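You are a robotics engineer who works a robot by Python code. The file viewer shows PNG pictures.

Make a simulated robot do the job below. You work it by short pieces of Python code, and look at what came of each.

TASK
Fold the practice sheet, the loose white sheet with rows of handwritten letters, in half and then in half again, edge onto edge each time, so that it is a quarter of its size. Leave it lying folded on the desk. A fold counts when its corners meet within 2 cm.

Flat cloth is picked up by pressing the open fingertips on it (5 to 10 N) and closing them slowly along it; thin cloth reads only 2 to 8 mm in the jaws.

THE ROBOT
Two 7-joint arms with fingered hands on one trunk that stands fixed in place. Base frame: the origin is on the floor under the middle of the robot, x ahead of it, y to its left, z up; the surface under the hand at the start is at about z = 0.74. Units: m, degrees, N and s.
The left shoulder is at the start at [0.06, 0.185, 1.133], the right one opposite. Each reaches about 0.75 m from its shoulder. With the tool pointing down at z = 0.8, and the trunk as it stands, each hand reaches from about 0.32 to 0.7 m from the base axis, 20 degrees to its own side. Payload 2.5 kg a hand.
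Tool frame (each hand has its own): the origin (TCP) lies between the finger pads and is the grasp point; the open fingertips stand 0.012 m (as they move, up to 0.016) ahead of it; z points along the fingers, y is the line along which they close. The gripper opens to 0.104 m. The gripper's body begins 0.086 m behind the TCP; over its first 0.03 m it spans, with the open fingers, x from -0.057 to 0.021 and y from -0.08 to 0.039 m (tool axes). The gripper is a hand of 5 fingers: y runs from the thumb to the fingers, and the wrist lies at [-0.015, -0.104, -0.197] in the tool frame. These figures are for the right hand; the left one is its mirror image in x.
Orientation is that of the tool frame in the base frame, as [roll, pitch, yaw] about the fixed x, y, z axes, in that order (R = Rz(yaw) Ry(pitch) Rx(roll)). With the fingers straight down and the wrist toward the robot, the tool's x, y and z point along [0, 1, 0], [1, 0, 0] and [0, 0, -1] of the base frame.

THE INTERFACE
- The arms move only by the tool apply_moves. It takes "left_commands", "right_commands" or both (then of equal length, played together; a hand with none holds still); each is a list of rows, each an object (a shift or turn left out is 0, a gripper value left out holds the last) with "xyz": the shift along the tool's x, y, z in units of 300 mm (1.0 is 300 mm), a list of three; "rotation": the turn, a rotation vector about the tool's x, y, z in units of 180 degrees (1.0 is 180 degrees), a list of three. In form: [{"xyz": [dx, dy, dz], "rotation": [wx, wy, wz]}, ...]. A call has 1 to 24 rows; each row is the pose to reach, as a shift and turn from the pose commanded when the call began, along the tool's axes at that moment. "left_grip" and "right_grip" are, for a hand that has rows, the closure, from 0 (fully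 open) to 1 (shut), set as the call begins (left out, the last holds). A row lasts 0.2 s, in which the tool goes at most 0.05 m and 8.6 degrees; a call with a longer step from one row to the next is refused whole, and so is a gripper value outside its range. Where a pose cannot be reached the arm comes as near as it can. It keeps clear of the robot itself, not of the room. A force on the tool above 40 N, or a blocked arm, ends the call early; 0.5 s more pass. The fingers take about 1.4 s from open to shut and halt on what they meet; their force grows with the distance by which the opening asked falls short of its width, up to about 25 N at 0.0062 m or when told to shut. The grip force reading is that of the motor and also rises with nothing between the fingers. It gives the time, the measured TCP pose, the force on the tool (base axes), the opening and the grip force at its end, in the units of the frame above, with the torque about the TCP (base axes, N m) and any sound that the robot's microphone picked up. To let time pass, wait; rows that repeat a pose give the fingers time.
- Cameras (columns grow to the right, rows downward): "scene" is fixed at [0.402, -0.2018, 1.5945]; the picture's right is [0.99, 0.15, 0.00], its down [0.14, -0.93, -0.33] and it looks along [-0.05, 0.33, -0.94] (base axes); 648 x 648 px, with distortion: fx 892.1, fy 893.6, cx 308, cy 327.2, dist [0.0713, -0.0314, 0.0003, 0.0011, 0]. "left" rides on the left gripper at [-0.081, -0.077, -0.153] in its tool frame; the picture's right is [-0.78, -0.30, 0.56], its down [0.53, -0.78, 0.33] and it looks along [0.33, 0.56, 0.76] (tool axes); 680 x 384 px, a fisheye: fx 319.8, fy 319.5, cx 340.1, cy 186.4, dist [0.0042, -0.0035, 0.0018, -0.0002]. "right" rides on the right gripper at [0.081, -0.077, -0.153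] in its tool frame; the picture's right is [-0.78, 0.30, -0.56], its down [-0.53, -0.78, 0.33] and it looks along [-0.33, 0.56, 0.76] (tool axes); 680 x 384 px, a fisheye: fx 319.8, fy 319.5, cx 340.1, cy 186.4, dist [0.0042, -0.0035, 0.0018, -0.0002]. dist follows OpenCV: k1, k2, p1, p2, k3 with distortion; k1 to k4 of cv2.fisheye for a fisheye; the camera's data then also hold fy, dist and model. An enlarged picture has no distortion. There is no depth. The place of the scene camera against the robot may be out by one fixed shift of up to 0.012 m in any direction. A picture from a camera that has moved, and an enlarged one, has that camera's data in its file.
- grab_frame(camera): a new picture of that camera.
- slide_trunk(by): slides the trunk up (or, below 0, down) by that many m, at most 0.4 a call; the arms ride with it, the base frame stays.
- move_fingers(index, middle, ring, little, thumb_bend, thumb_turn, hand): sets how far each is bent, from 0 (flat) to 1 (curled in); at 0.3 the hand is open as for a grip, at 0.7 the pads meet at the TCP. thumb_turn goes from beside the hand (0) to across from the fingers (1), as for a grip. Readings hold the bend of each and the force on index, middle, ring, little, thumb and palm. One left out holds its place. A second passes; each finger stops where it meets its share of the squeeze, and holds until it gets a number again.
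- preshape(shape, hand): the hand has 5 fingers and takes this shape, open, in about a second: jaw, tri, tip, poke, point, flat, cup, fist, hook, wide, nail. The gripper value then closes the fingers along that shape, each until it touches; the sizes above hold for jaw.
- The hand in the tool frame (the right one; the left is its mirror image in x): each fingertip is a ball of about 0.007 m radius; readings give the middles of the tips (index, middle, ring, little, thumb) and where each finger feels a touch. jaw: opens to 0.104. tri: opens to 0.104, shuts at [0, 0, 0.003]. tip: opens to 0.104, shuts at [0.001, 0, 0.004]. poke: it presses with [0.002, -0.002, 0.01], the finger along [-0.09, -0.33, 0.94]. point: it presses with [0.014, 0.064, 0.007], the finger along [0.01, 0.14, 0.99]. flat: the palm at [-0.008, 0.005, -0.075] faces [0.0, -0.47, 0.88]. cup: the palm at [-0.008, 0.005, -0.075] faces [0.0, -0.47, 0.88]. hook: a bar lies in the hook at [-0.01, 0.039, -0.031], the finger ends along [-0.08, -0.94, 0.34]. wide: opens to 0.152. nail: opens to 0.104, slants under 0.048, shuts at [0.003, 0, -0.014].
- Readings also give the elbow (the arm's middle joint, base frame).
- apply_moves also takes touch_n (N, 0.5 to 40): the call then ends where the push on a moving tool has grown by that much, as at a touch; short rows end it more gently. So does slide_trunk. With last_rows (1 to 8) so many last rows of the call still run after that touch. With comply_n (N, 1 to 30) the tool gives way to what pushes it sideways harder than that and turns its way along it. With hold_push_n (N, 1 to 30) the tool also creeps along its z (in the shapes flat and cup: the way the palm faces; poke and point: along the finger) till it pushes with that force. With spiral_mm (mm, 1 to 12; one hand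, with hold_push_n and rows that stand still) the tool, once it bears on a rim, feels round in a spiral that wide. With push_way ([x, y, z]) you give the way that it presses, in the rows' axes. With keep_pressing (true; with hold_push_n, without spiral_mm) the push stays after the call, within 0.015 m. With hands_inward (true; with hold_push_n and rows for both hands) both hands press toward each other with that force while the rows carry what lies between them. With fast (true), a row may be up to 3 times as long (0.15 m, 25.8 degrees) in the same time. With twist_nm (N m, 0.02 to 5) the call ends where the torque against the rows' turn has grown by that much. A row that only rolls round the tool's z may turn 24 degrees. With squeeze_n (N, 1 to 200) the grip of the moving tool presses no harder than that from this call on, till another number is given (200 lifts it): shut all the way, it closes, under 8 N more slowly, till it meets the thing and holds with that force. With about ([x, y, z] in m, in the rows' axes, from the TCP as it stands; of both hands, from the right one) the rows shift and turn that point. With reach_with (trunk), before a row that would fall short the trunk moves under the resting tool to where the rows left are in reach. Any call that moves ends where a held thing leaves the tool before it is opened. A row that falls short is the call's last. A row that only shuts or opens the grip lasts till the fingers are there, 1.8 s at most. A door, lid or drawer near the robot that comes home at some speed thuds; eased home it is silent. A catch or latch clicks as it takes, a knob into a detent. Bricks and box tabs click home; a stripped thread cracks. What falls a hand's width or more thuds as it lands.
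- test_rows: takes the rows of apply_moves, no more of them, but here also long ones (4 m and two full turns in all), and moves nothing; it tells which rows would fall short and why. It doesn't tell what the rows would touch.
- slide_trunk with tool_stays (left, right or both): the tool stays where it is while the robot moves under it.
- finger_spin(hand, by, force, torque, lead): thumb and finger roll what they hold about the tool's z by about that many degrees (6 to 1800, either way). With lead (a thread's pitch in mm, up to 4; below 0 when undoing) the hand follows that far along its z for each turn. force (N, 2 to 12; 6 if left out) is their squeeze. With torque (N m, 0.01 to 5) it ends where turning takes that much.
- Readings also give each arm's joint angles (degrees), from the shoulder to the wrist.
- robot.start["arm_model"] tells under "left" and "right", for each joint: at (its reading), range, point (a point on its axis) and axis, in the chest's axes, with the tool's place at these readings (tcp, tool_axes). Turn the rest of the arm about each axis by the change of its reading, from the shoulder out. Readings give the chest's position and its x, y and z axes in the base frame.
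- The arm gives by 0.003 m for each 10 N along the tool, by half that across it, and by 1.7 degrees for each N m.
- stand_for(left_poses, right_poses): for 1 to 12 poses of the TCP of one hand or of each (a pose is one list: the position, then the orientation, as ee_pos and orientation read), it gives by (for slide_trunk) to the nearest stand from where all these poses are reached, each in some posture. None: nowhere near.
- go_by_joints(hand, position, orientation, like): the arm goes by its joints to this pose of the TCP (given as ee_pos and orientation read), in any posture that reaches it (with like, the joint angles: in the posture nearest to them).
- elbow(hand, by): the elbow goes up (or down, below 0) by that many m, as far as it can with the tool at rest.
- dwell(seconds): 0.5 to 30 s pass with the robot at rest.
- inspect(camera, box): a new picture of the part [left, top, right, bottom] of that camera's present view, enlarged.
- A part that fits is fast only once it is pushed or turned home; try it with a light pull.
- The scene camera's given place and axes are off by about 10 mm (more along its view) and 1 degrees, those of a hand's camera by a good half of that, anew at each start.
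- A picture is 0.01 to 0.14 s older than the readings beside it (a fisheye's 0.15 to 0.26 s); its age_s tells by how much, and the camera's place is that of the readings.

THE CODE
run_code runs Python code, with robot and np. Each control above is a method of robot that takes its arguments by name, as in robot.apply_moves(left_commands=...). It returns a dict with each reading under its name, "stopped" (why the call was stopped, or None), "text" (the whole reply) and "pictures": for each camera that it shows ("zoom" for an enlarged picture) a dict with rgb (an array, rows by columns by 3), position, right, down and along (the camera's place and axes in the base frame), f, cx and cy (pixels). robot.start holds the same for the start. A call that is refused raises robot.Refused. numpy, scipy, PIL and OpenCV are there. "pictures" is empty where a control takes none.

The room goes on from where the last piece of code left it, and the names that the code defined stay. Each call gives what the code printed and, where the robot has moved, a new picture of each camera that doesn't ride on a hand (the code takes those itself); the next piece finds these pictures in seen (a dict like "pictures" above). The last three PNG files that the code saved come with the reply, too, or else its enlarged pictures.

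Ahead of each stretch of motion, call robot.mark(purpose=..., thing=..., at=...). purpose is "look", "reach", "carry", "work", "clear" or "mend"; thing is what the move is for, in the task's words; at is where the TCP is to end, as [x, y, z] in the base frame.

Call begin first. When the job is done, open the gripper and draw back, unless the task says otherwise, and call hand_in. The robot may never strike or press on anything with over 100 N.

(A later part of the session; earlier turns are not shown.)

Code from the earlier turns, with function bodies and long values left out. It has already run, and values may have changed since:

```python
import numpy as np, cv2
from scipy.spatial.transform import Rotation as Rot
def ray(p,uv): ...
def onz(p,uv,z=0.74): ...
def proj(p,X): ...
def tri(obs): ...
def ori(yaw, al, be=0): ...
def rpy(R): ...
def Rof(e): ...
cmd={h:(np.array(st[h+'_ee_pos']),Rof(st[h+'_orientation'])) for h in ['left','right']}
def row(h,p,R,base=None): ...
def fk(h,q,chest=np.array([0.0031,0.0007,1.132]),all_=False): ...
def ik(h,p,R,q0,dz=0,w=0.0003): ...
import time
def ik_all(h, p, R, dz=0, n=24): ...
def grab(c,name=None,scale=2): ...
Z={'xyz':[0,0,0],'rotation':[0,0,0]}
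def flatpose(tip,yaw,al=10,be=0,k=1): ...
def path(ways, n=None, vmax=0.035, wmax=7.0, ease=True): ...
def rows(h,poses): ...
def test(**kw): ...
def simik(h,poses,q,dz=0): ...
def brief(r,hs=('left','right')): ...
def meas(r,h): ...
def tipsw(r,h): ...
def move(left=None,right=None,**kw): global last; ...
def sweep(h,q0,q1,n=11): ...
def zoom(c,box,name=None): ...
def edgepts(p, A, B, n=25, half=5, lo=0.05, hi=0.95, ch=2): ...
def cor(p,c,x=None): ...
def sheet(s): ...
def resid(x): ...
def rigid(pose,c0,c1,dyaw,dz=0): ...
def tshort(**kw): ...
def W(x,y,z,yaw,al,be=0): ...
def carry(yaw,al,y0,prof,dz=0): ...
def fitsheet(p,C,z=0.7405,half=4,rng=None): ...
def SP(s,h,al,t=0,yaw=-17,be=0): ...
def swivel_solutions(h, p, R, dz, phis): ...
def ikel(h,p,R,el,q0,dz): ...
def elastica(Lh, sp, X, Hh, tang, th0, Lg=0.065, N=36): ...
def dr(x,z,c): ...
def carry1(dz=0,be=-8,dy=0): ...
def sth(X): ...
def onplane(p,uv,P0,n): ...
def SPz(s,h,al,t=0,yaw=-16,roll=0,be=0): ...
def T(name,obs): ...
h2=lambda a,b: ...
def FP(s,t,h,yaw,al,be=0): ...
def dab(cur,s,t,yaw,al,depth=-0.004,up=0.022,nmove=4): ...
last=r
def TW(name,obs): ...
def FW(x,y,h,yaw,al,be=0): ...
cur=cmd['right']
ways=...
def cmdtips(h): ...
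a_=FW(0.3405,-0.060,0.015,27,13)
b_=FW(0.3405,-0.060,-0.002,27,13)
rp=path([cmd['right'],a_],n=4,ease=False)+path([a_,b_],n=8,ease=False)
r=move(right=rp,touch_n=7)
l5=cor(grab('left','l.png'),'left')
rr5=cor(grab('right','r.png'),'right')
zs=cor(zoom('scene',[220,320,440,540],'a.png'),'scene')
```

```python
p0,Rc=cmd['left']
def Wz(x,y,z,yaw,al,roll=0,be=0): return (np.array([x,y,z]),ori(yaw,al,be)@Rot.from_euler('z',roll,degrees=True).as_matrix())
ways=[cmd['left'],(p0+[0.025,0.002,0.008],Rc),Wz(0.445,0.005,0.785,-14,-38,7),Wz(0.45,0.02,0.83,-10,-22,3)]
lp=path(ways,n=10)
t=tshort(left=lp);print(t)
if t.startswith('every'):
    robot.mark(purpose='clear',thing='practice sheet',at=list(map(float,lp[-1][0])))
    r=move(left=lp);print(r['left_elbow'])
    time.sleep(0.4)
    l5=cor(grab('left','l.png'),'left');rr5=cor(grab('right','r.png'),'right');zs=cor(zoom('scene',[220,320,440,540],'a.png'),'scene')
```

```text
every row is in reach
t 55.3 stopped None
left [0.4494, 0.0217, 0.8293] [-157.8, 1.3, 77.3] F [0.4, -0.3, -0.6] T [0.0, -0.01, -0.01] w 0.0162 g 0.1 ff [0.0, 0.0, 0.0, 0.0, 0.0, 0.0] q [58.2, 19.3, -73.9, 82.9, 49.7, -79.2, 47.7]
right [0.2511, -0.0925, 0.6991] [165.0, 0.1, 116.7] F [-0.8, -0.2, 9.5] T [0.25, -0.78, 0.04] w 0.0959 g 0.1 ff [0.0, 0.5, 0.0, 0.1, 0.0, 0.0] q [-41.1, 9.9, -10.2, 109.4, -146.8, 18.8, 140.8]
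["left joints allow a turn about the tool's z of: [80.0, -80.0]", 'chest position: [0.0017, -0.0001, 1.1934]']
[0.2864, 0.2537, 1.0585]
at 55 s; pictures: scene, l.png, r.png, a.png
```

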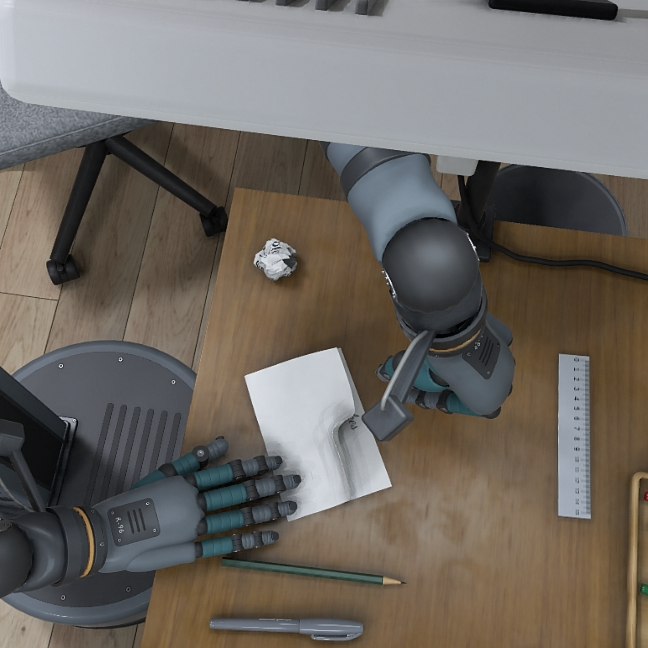

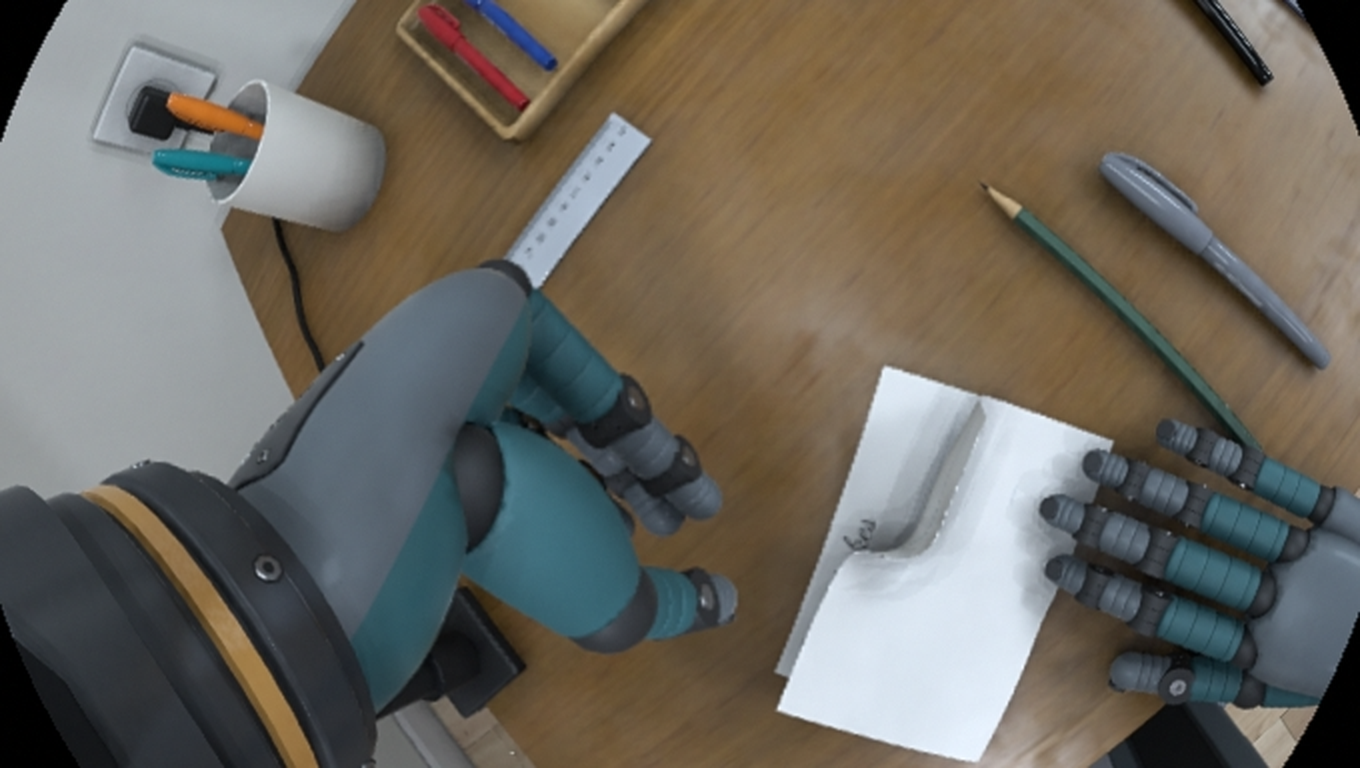

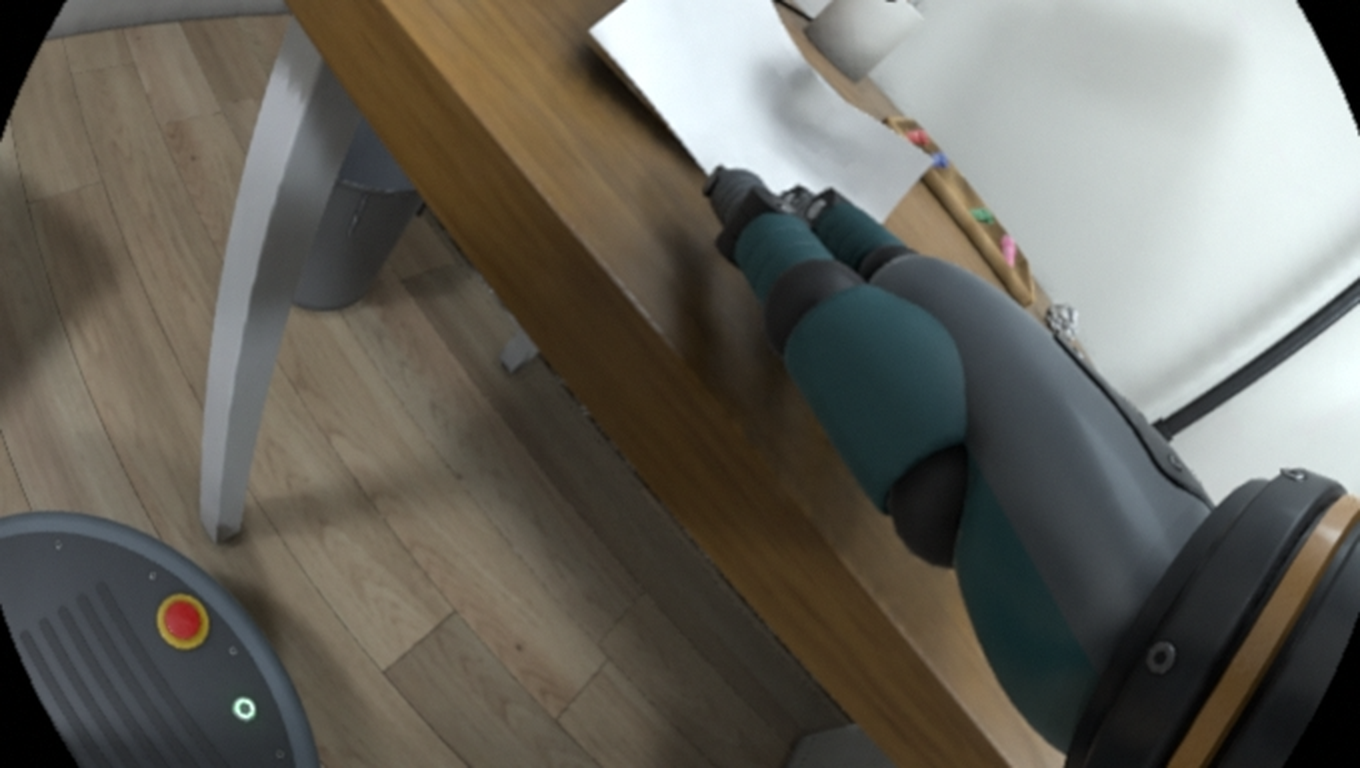

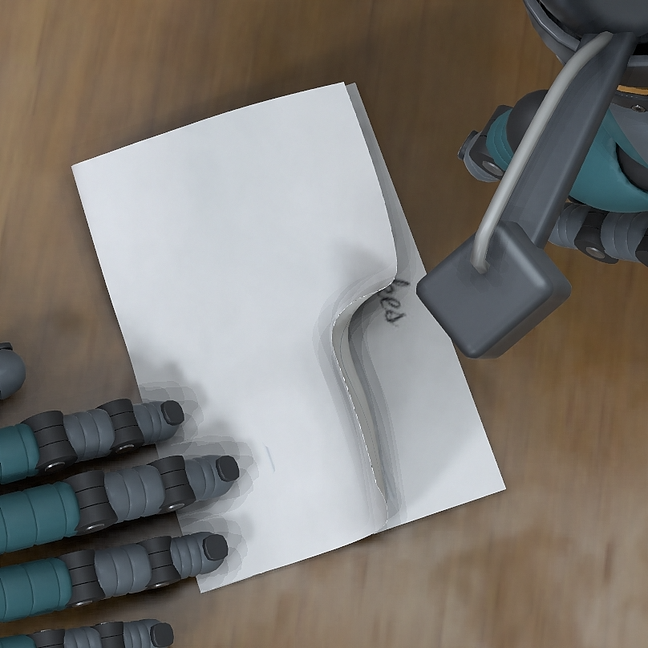

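```python
zl=cor(zoom('left',[380,170,540,330],'b.png'),'left')
zr=cor(zoom('right',[350,0,490,140],'c.png'),'right')
zs2=cor(zoom('scene',[300,395,410,505],'a.png'),'scene')
TW('top R',[(zs,[368,462]),(rr5,h2(936,157))])
TW('top L',[(zs,[344,82]),(l5,h2(778,709))])
TW('low L',[(zs,[355,83]),(l5,h2(776,672))])
TW('low R',[(zs,[506,490]),(l5,h2(884,366))])
TW('cr L',[(zs,[71,165]),(l5,h2(978,762)),(rr5,h2(589,33))])
TW('cr R',[(zs,[201,593]),(l5,h2(1113,441))])
```

```text
top R [ 0.3939 -0.0568  0.7924] [1.8 1.8]
top L [0.3681 0.0646 0.7947] [0.9 0.9]
low L [0.3694 0.0866 0.7309] [1.1 1.1]
low R [ 0.4389 -0.0479  0.7434] [0.2 0.2]
cr L [0.2809 0.0353 0.7553] [0.7 1.2 0.6]
cr R [ 0.347  -0.0956  0.7409] [0.6 0.6]
at 55 s; pictures: b.png, c.png, a.png
```

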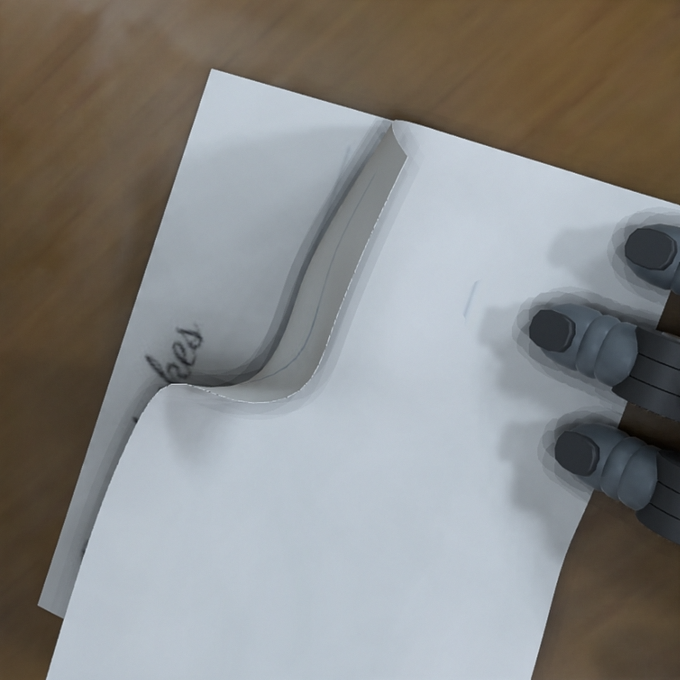

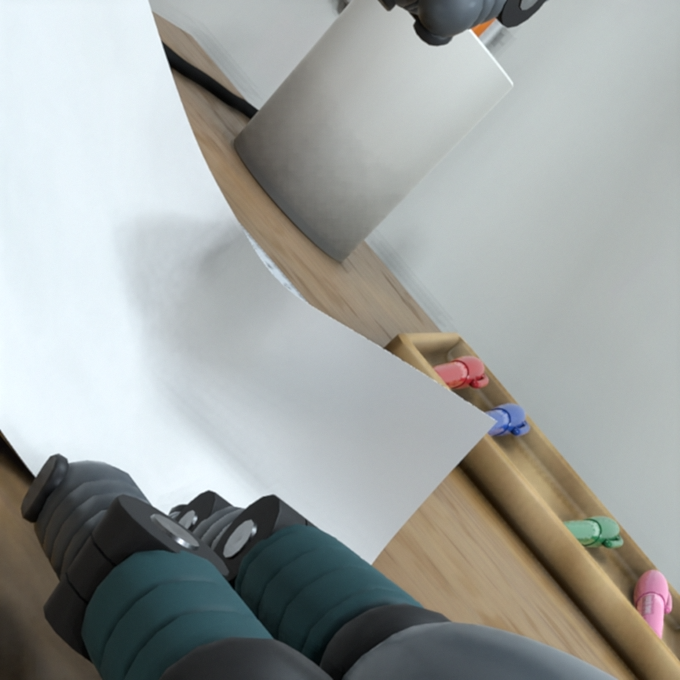

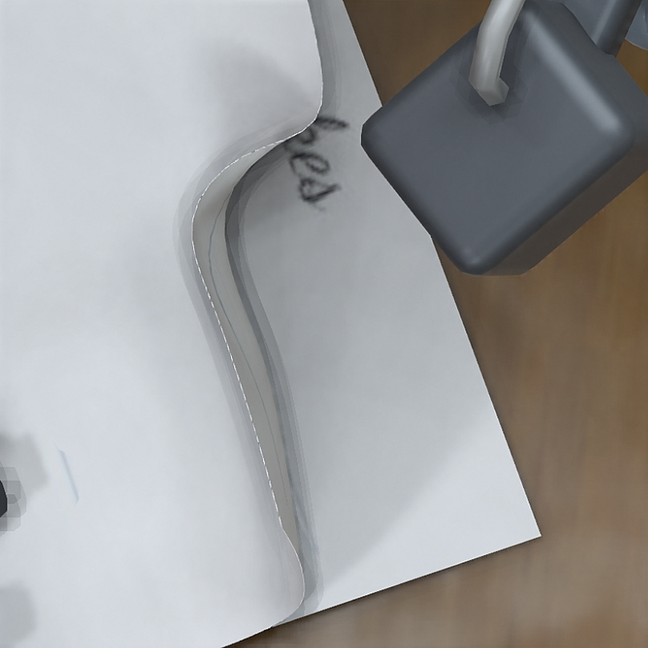

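```python
O=np.array([0.347,-0.0956,0.7392]);n_=np.array([0.888,0.461,0]);c_=np.array([-0.461,0.888,0])
def nch(X): X=np.atleast_2d(X)-O;return np.stack([X@n_,X@c_,X[:,2]],1)
TIPL=np.array([0.002,0.006,0.005])
def LP(n,c,h,yaw,al,be=0):
    R=ori(yaw,al,be);return O+n*n_+c*c_+[0,0,h]-R@TIPL,R
print(nch(cmd['left'][0]))
for yaw,al in [(27,-10),(20,-10),(20,-15)]:
    ways=[cmd['left'],LP(0.075,0.045,0.095,yaw-10,al-4),LP(0.038,0.032,0.070,yaw,al),LP(0.036,0.032,0.037,yaw,al)]
    lp=path(ways,n=10)
    st2=path([ways[-1],LP(0.056,0.032,0.033,yaw,al),LP(0.074,0.032,0.021,yaw,al),LP(0.085,0.032,0.011,yaw,al),LP(0.095,0.032,0.0085,yaw,al)],n=9)
    print(yaw,al,tshort(left=lp+st2))
q=simik('left',lp+st2,np.array(last['left_joint angles']),0.06)
```

```text
[[0.1448 0.0552 0.0908]]
27 -10 every row is in reach
20 -10 every row is in reach
20 -15 every row is in reach
[0.441 0.016 0.834] [ 58.  19. -74.  85.  48. -82.  53.] 0.0 0.0 [0.28 0.25 1.06]
[0.432 0.01  0.837] [ 57.  18. -74.  88.  46. -84.  59.] 0.0 0.0 [0.28 0.25 1.06]
[0.42  0.002 0.839] [ 57.  18. -74.  91.  44. -87.  65.] 0.0 0.0 [0.28 0.25 1.05]
[ 0.409 -0.007  0.841] [ 56.  16. -75.  93.  42. -90.  72.] 0.0 0.0 [0.28 0.24 1.05]
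[ 0.396 -0.017  0.841] [ 54.  15. -75.  96.  39. -94.  80.] 0.0 0.0 [0.28 0.23 1.04]
[ 0.384 -0.029  0.84 ] [ 53.  12. -76.  97.  36. -98.  88.] 0.0 0.0 [0.28 0.22 1.03]
[ 0.37  -0.045  0.83 ] [  51.    8.  -78.   97.   31. -101.   95.] 0.0 0.0 [0.27 0.21 1.02]
[ 0.363 -0.053  0.816] [  49.    6.  -80.   95.   28. -101.  100.] 0.0 0.0 [0.27 0.2  1.02]
[ 0.361 -0.054  0.8  ] [ 47.   6. -82.  93.  26. -99. 100.] 0.0 0.0 [0.26 0.19 1.01]
[ 0.361 -0.054  0.783] [ 46.   6. -83.  91.  25. -96. 100.] 0.0 0.0 [0.26 0.19 1.01]
[ 0.366 -0.051  0.782] [ 46.   6. -83.  90.  25. -95.  99.] 0.0 0.0 [0.26 0.2  1.01]
[ 0.372 -0.048  0.781] [ 47.   7. -82.  89.  25. -94.  98.] 0.0 0.0 [0.26 0.2  1.01]
[ 0.379 -0.045  0.778] [ 47.   7. -82.  88.  26. -93.  98.] 0.0 0.0 [0.26 0.2  1.01]
[ 0.385 -0.041  0.775] [ 47.   7. -82.  87.  26. -91.  97.] 0.0 0.0 [0.26 0.2  1.01]
[ 0.392 -0.038  0.769] [ 47.   7. -82.  85.  26. -90.  96.] 0.0 0.0 [0.26 0.2  1.01]
[ 0.397 -0.035  0.763] [ 47.   7. -82.  83.  26. -88.  95.] 0.0 0.0 [0.26 0.2  1.01]
[ 0.402 -0.032  0.758] [ 47.   7. -82.  81.  26. -86.  94.] 0.0 0.0 [0.26 0.2  1.01]
[ 0.408 -0.03   0.755] [ 47.   8. -82.  80.  26. -85.  93.] 0.0 0.0 [0.26 0.2  1.01]
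[ 0.413 -0.027  0.754] [ 48.   8. -81.  79.  26. -84.  93.] 0.0 0.0 [0.26 0.2  1.01]
at 55 s; pictures: scene
```

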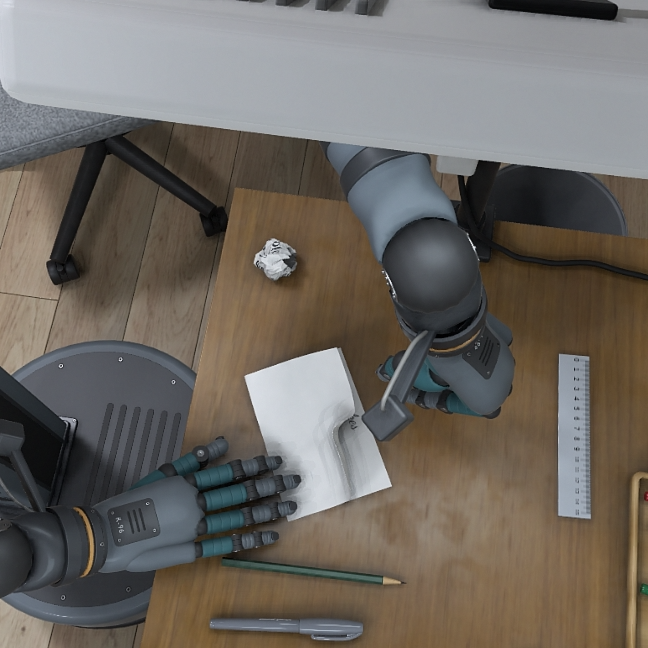

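```python
yaw,al=25,-10
ways=[cmd['left'],LP(0.075,0.045,0.095,yaw-10,al-4),LP(0.038,0.032,0.070,yaw,al),LP(0.036,0.032,0.037,yaw,al)]
lp=path(ways,n=11)
robot.mark(purpose='mend',thing='bent flap of the practice sheet',at=list(map(float,LP(0.095,0.032,0.0085,yaw,al)[0])))
r=move(left=lp,left_grip=0.96);print(nch(tipsw(r,'left')));print(r['left_fingertips'])
time.sleep(0.3)
l5=cor(grab('left','l.png'),'left');rr5=cor(grab('right','r.png'),'right')
```

```text
t 58.7 stopped None
left [0.3592, -0.0556, 0.7815] [-169.8, -0.1, 115.3] F [0.1, -0.2, 0.2] T [0.0, -0.02, 0.01] w 0.0043 g 0.1 ff [0.0, 0.0, 0.1, 0.0, 0.0, 0.1] q [45.1, 3.7, -85.5, 90.6, 19.8, -99.7, 107.4]
right [0.252, -0.0933, 0.6997] [164.9, 0.0, 116.8] F [1.1, 0.7, 9.3] T [0.28, -0.75, 0.04] w 0.0959 g 0.1 ff [0.0, 0.6, 0.1, 0.1, 0.1, 0.0] q [-40.9, 10.0, -10.3, 109.3, -146.7, 18.8, 140.8]
["left joints allow a turn about the tool's z of: [90.0, -40.0]", 'chest position: [0.0014, -0.0005, 1.1941]']
[[0.0371 0.0234 0.0367]
 [0.0381 0.0404 0.0366]
 [0.0407 0.0574 0.0403]
 [0.0447 0.0714 0.0521]
 [0.0184 0.031  0.0415]]
[[-0.0062, 0.0089, 0.0041], [0.0108, 0.0093, 0.0041], [0.0279, 0.0106, 0.0002], [0.042, 0.0119, -0.012], [0.0007, -0.0106, 0.0027]]
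at 59 s; pictures: scene, l.png, r.png
```

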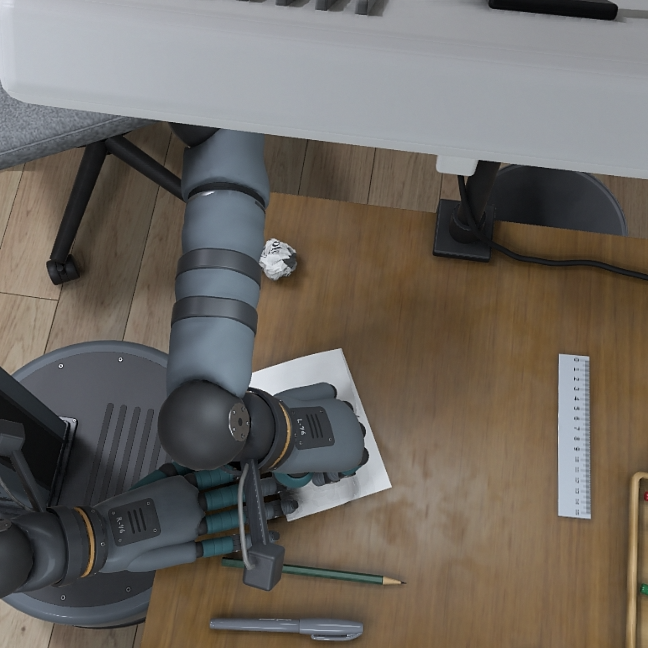

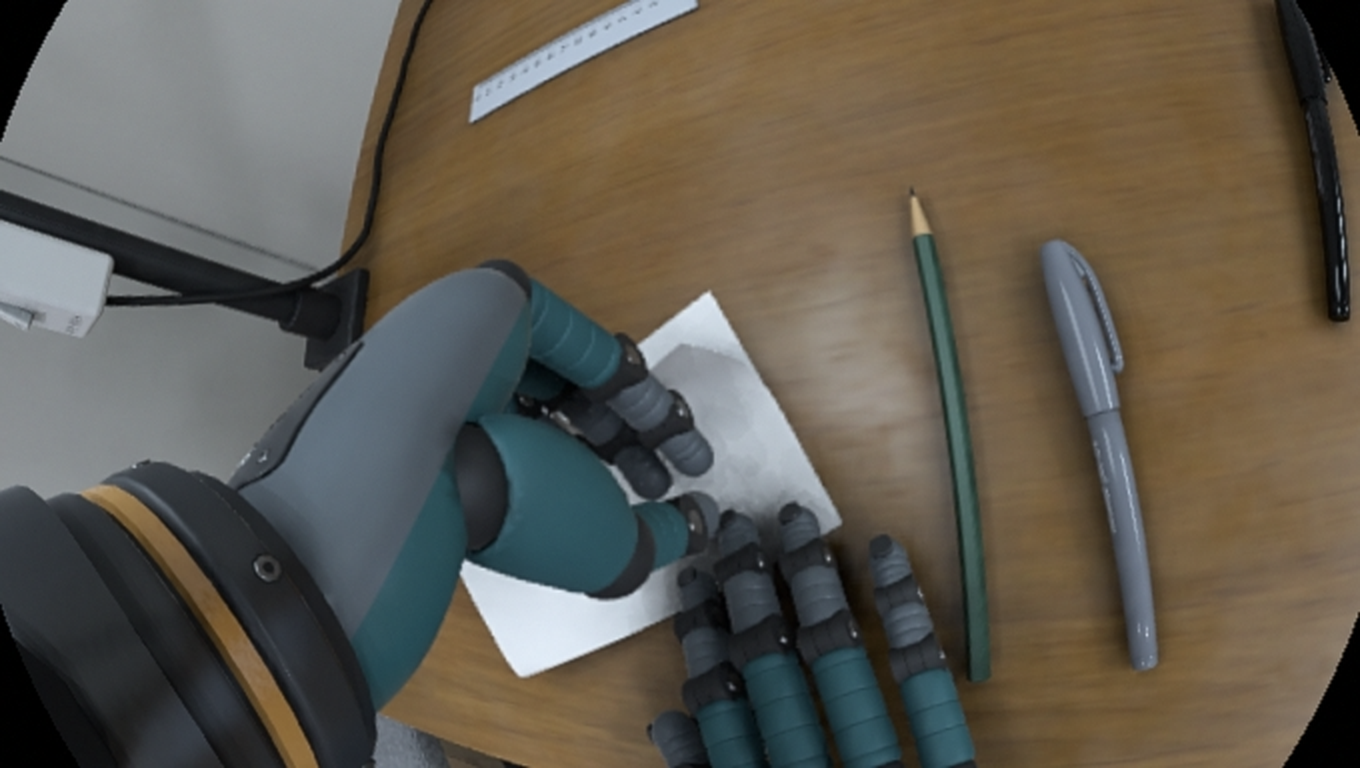

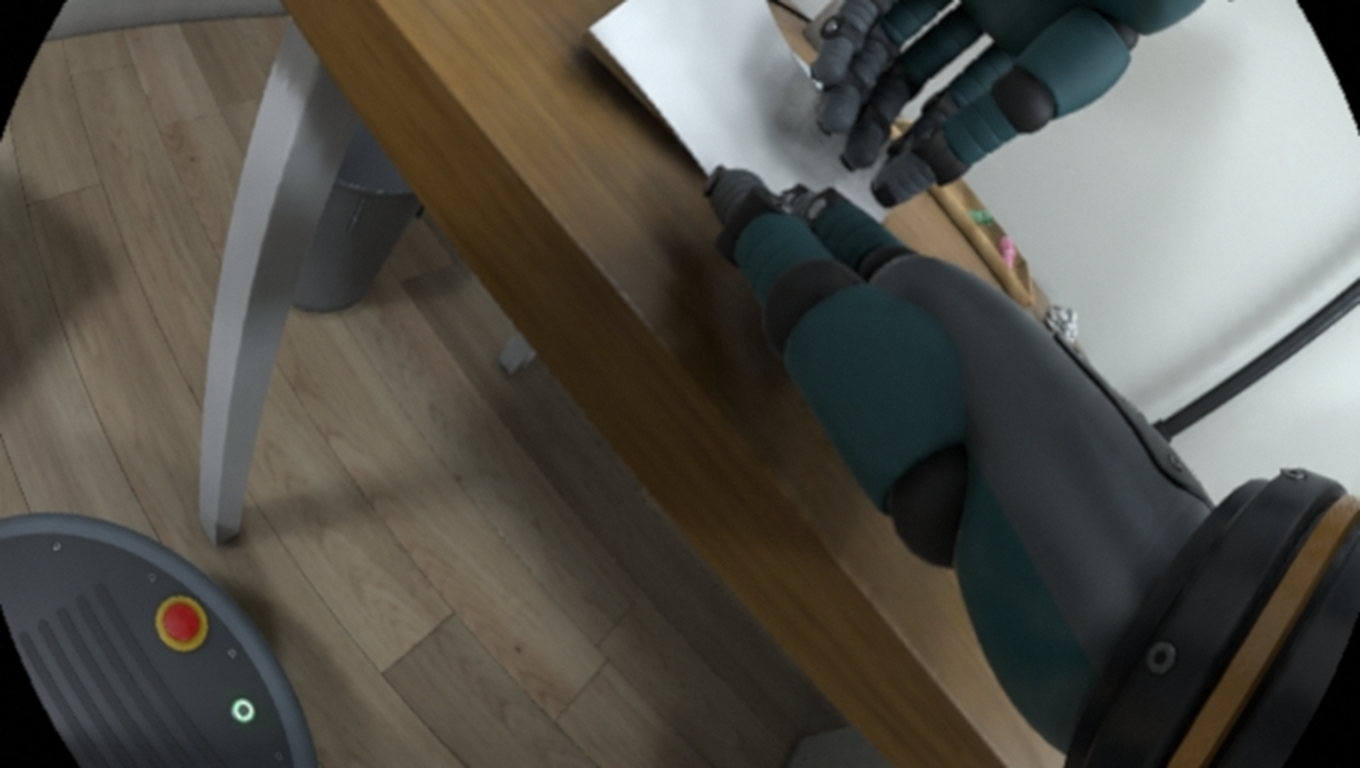

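```python
TIPL=np.array([0.002,0.009,0.004])
st2=path([cmd['left'],LP(0.056,0.034,0.031,yaw,-8),LP(0.074,0.035,0.020,yaw,-4),LP(0.084,0.036,0.012,yaw,0),LP(0.090,0.036,0.0085,yaw,2)],n=9,ease=False)+[LP(0.090,0.036,h,yaw,2) for h in (0.0075,0.0065,0.006)]
print(tshort(left=st2))
robot.mark(purpose='mend',thing='bent flap of the practice sheet',at=list(map(float,st2[-1][0])))
r=move(left=st2,touch_n=6);print(nch(tipsw(r,'left')));print(r['left_fingertips'])
time.sleep(0.3)
l5=cor(grab('left','l.png'),'left');rr5=cor(grab('right','r.png'),'right');zs=cor(zoom('scene',[220,320,440,540],'a.png'),'scene')
```

```text
every row is in reach
t 62.2 stopped stopped in row 12 (left hand): the force on the tool changed by as much as was asked; the commanded pose now lies on the row's line, as far along as the tool got
left [0.4036, -0.0274, 0.7531] [178.4, -0.2, 115.0] F [-1.6, -1.1, 1.5] T [0.0, 0.02, 0.03] w 0.0037 g 0.0 ff [0.1, 0.1, 0.0, 0.1, 0.6, 0.1] q [45.4, 4.3, -92.2, 82.8, 9.6, -93.7, 110.1]
right [0.2565, -0.0909, 0.7034] [163.9, 0.3, 116.7] F [1.3, 1.3, 5.0] T [0.1, -0.35, 0.07] w 0.0959 g 0.1 ff [0.0, 0.4, 0.1, 0.0, 0.0, 0.1] q [-40.9, 10.4, -10.7, 109.4, -146.0, 17.7, 140.4]
["left joints allow a turn about the tool's z of: [100.0, -40.0]", 'chest position: [0.0016, -0.0005, 1.1942]', "stopped in row 12 (left hand): the force on the tool changed by as much as was asked; the commanded pose now lies on the row's line, as far along as the tool got"]
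[[0.0904 0.0279 0.01  ]
 [0.0916 0.0449 0.0101]
 [0.0929 0.061  0.0147]
 [0.095  0.0759 0.0264]
 [0.0712 0.0356 0.0109]]
[[-0.0062, 0.0089, 0.0041], [0.0108, 0.0093, 0.0041], [0.027, 0.0101, -0.0004], [0.042, 0.0119, -0.012], [0.0007, -0.0106, 0.0027]]
at 63 s; pictures: scene, l.png, r.png, a.png
```

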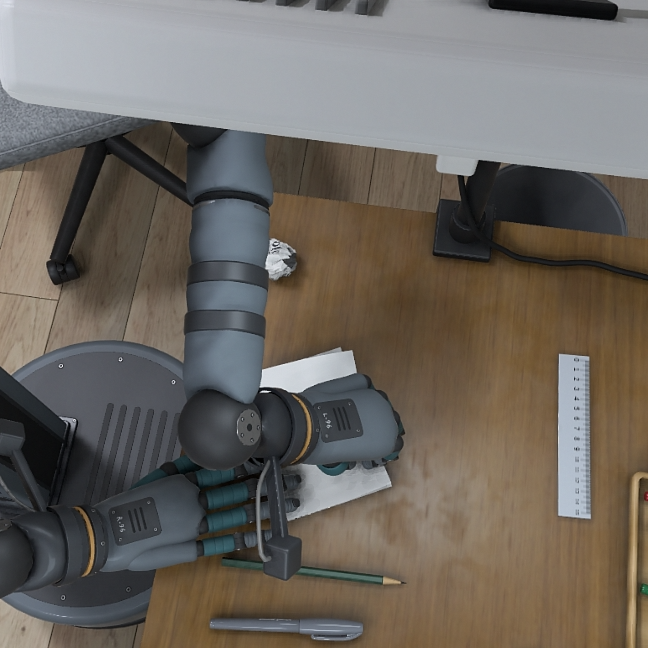

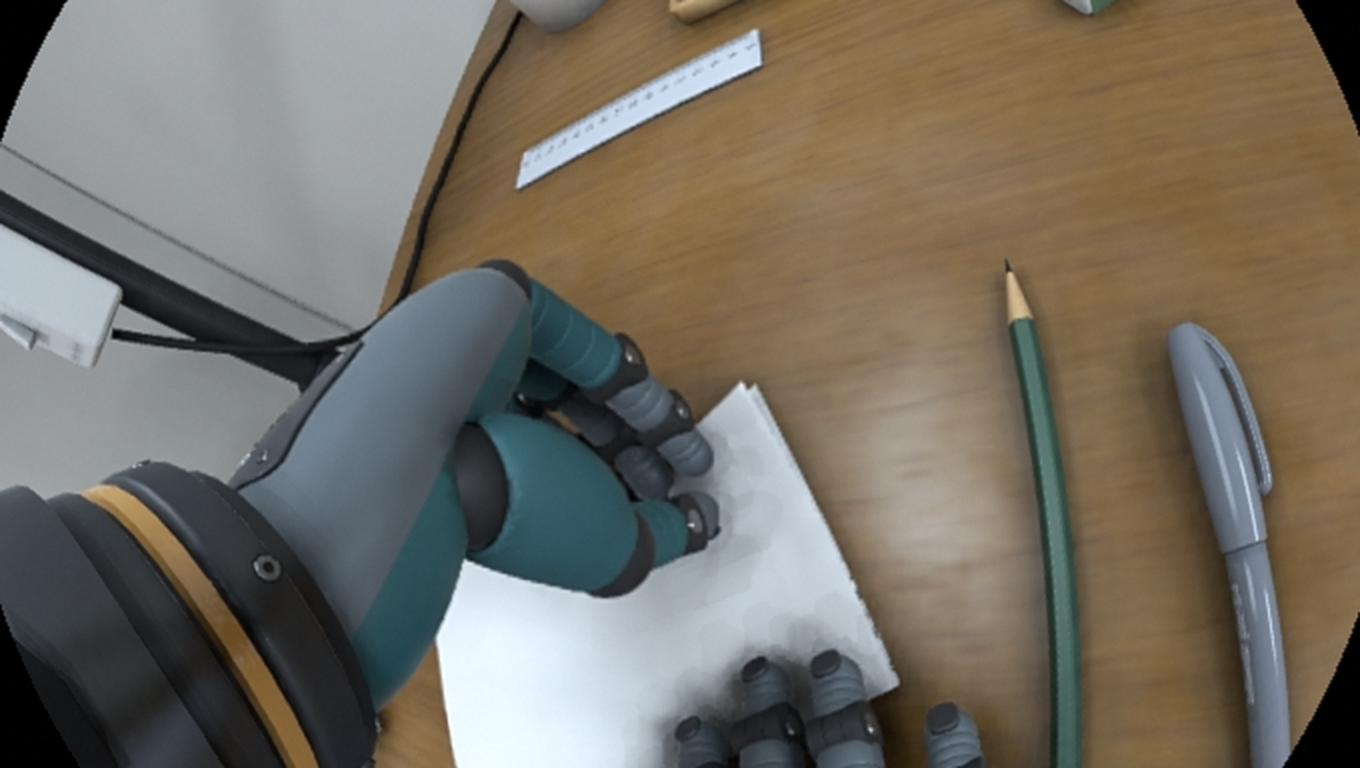

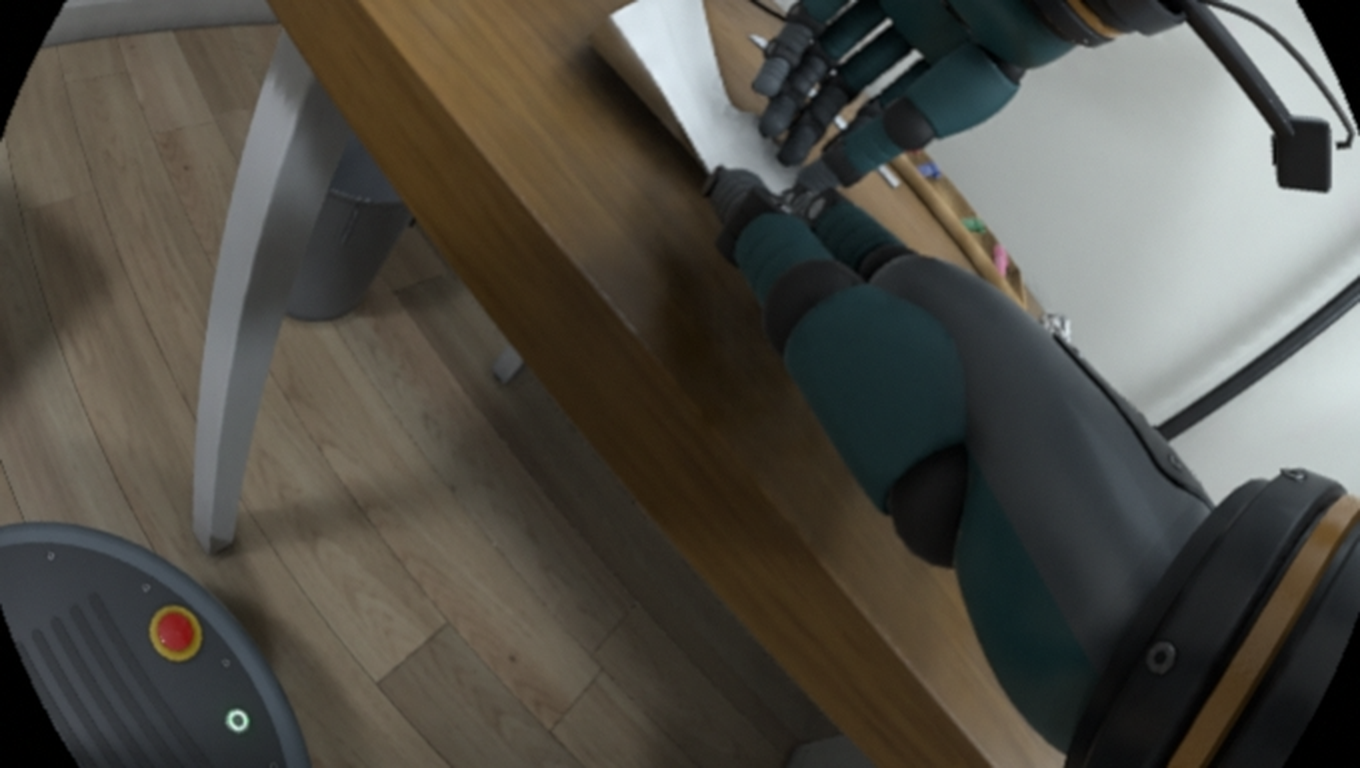

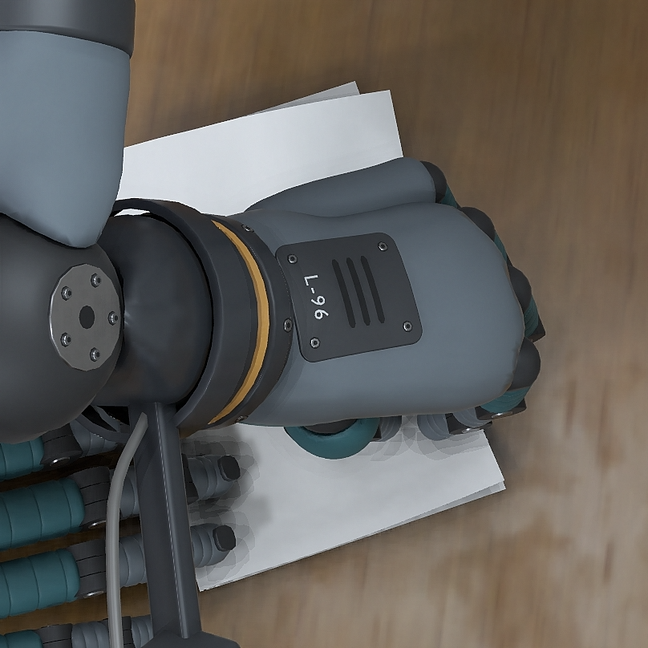

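```python
print(cmdtips('right'),tipsw(last,'right'));cmd['right']=meas(last,'right')
print(nch(cmdtips('left')))
st3=path([cmd['left'],LP(0.089,0.06,0.0095,yaw,2),LP(0.088,0.12,0.0095,yaw,2)],n=14,ease=False)
print(tshort(left=st3))
robot.mark(purpose='mend',thing='bent flap of the practice sheet',at=list(map(float,st3[-1][0])))
r=move(left=st3);print(nch(tipsw(r,'left')))
time.sleep(0.3)
l5=cor(grab('left','l.png'),'left');rr5=cor(grab('right','r.png'),'right');zs=cor(zoom('scene',[220,320,440,540],'a.png'),'scene')
```

```text
[[ 0.324 -0.043  0.749]
 [ 0.342 -0.06   0.743]
 [ 0.344 -0.082  0.748]
 [ 0.333 -0.113  0.755]
 [ 0.272 -0.037  0.76 ]] [[ 0.3279 -0.0416  0.754 ]
 [ 0.3461 -0.0577  0.7472]
 [ 0.3485 -0.0807  0.7534]
 [ 0.3365 -0.1128  0.7594]
 [ 0.2755 -0.0362  0.7639]]
[[0.0902 0.0283 0.0088]
 [0.0905 0.0461 0.0088]
 [0.0921 0.0622 0.0128]
 [0.095  0.0765 0.0248]
 [0.0715 0.0357 0.0098]]
every row is in reach
t 65.9 stopped None
left [0.362, 0.0461, 0.7529] [177.9, 0.3, 115.0] F [0.7, -1.2, 5.4] T [-0.04, 0.02, -0.01] w 0.0034 g 0.0 ff [0.1, 0.0, 0.0, 0.0, 0.3, 0.0] q [42.3, 20.9, -95.2, 103.2, 5.1, -97.1, 114.3]
right [0.2514, -0.0914, 0.7006] [164.8, 0.1, 116.8] F [0.2, 0.7, 2.1] T [0.01, -0.15, 0.01] w 0.0959 g 0.2 ff [0.1, 1.7, 0.0, 0.1, 0.0, 0.0] q [-40.9, 10.1, -10.3, 109.3, -146.4, 18.6, 140.5]
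["left joints allow a turn about the tool's z of: [110.0, -80.0]", 'chest position: [0.0013, -0.0004, 1.1941]']
[[0.0881 0.1124 0.0103]
 [0.0885 0.1293 0.0099]
 [0.09   0.1465 0.0142]
 [0.0919 0.1605 0.0259]
 [0.0706 0.1205 0.0097]]
at 66 s; pictures: scene, l.png, r.png, a.png
```

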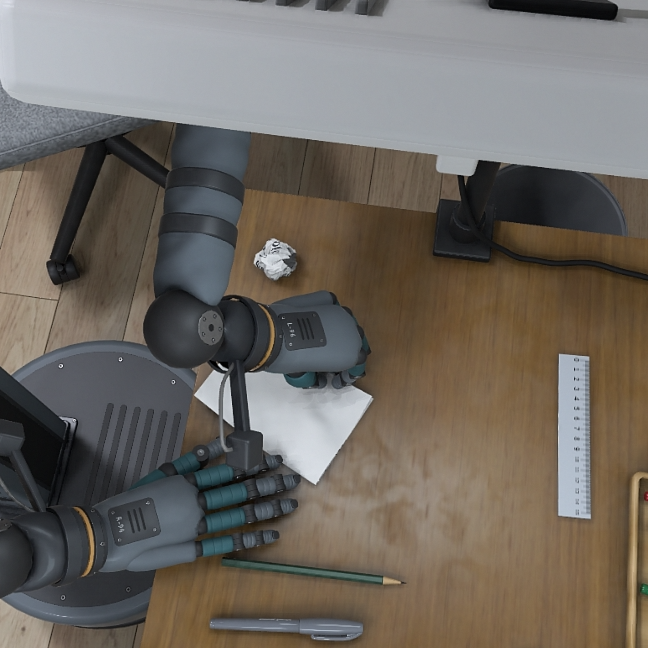

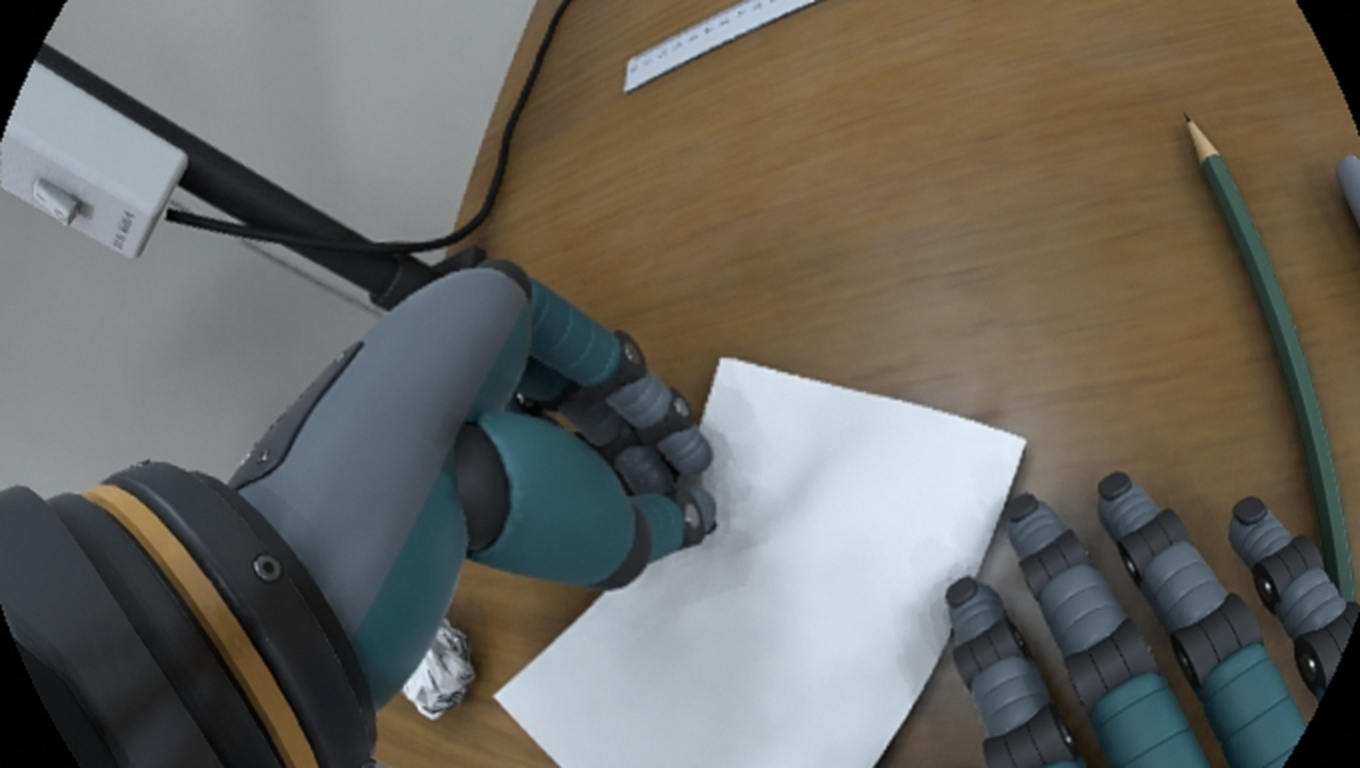

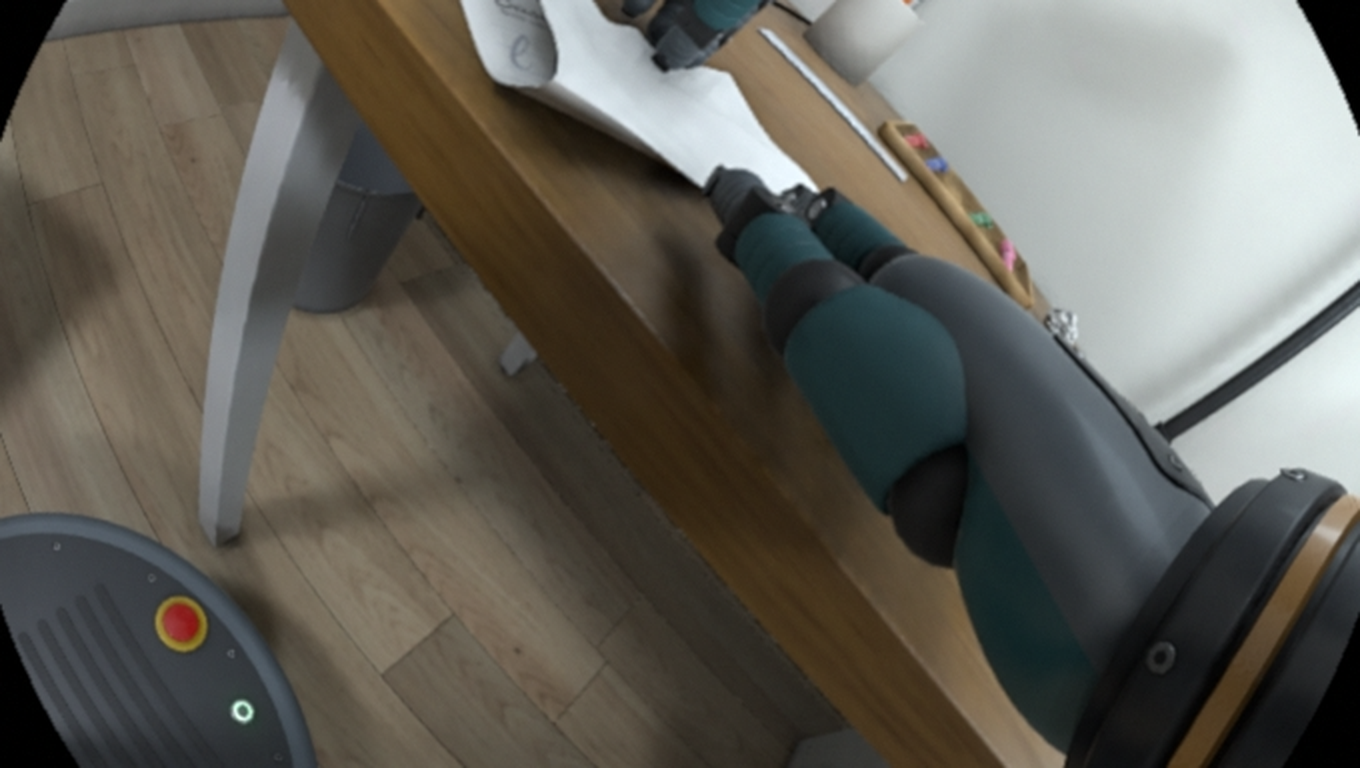

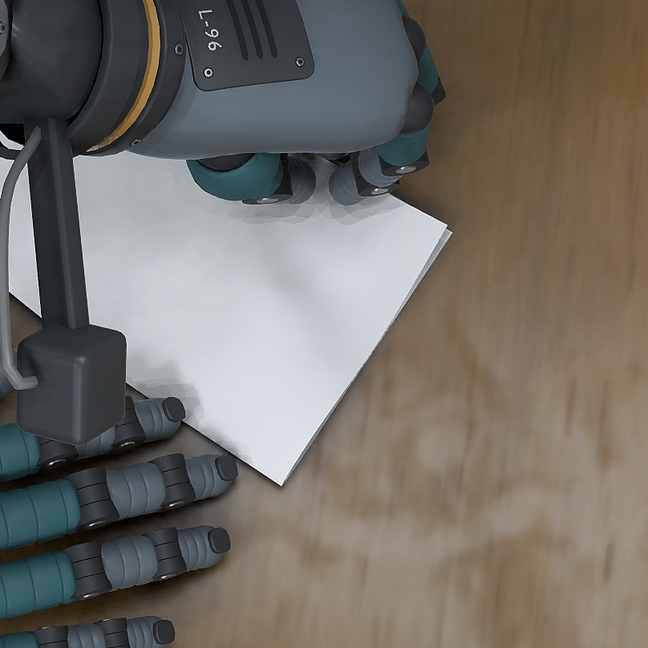

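```python
p0,Rc=cmd['left']
ways=[cmd['left'],(p0+[0,0,0.03],Rc),W(0.375,0.075,0.83,8,2),W(0.375,0.12,0.85,-12,4)]
lp=path(ways[:2],n=4,ease=False)+path(ways[1:],n=8)
print(tshort(left=lp))
robot.mark(purpose='clear',thing='practice sheet',at=list(map(float,lp[-1][0])))
r=move(left=lp[:4])
time.sleep(0.3)
l5=cor(grab('left','l.png'),'left');rr5=cor(grab('right','r.png'),'right')
```

```text
every row is in reach
t 67.2 stopped None
left [0.3624, 0.0464, 0.7806] [177.9, 0.0, 114.9] F [0.3, 0.1, -0.6] T [0.0, 0.0, 0.02] w 0.003 g 0.0 ff [0.1, 0.0, 0.0, 0.0, 0.0, 0.0] q [44.0, 22.0, -92.8, 108.9, 7.0, -102.0, 112.2]
right [0.2511, -0.0912, 0.7004] [164.9, 0.1, 116.7] F [0.1, 0.3, 0.9] T [-0.01, -0.11, 0.03] w 0.0959 g 0.1 ff [0.0, 0.9, 0.1, 0.0, 0.0, 0.1] q [-41.0, 10.0, -10.3, 109.3, -146.4, 18.7, 140.5]
["left joints allow a turn about the tool's z of: [110.0, -60.0]", 'chest position: [0.0017, -0.0001, 1.1941]']
at 67 s; pictures: scene, l.png, r.png
```

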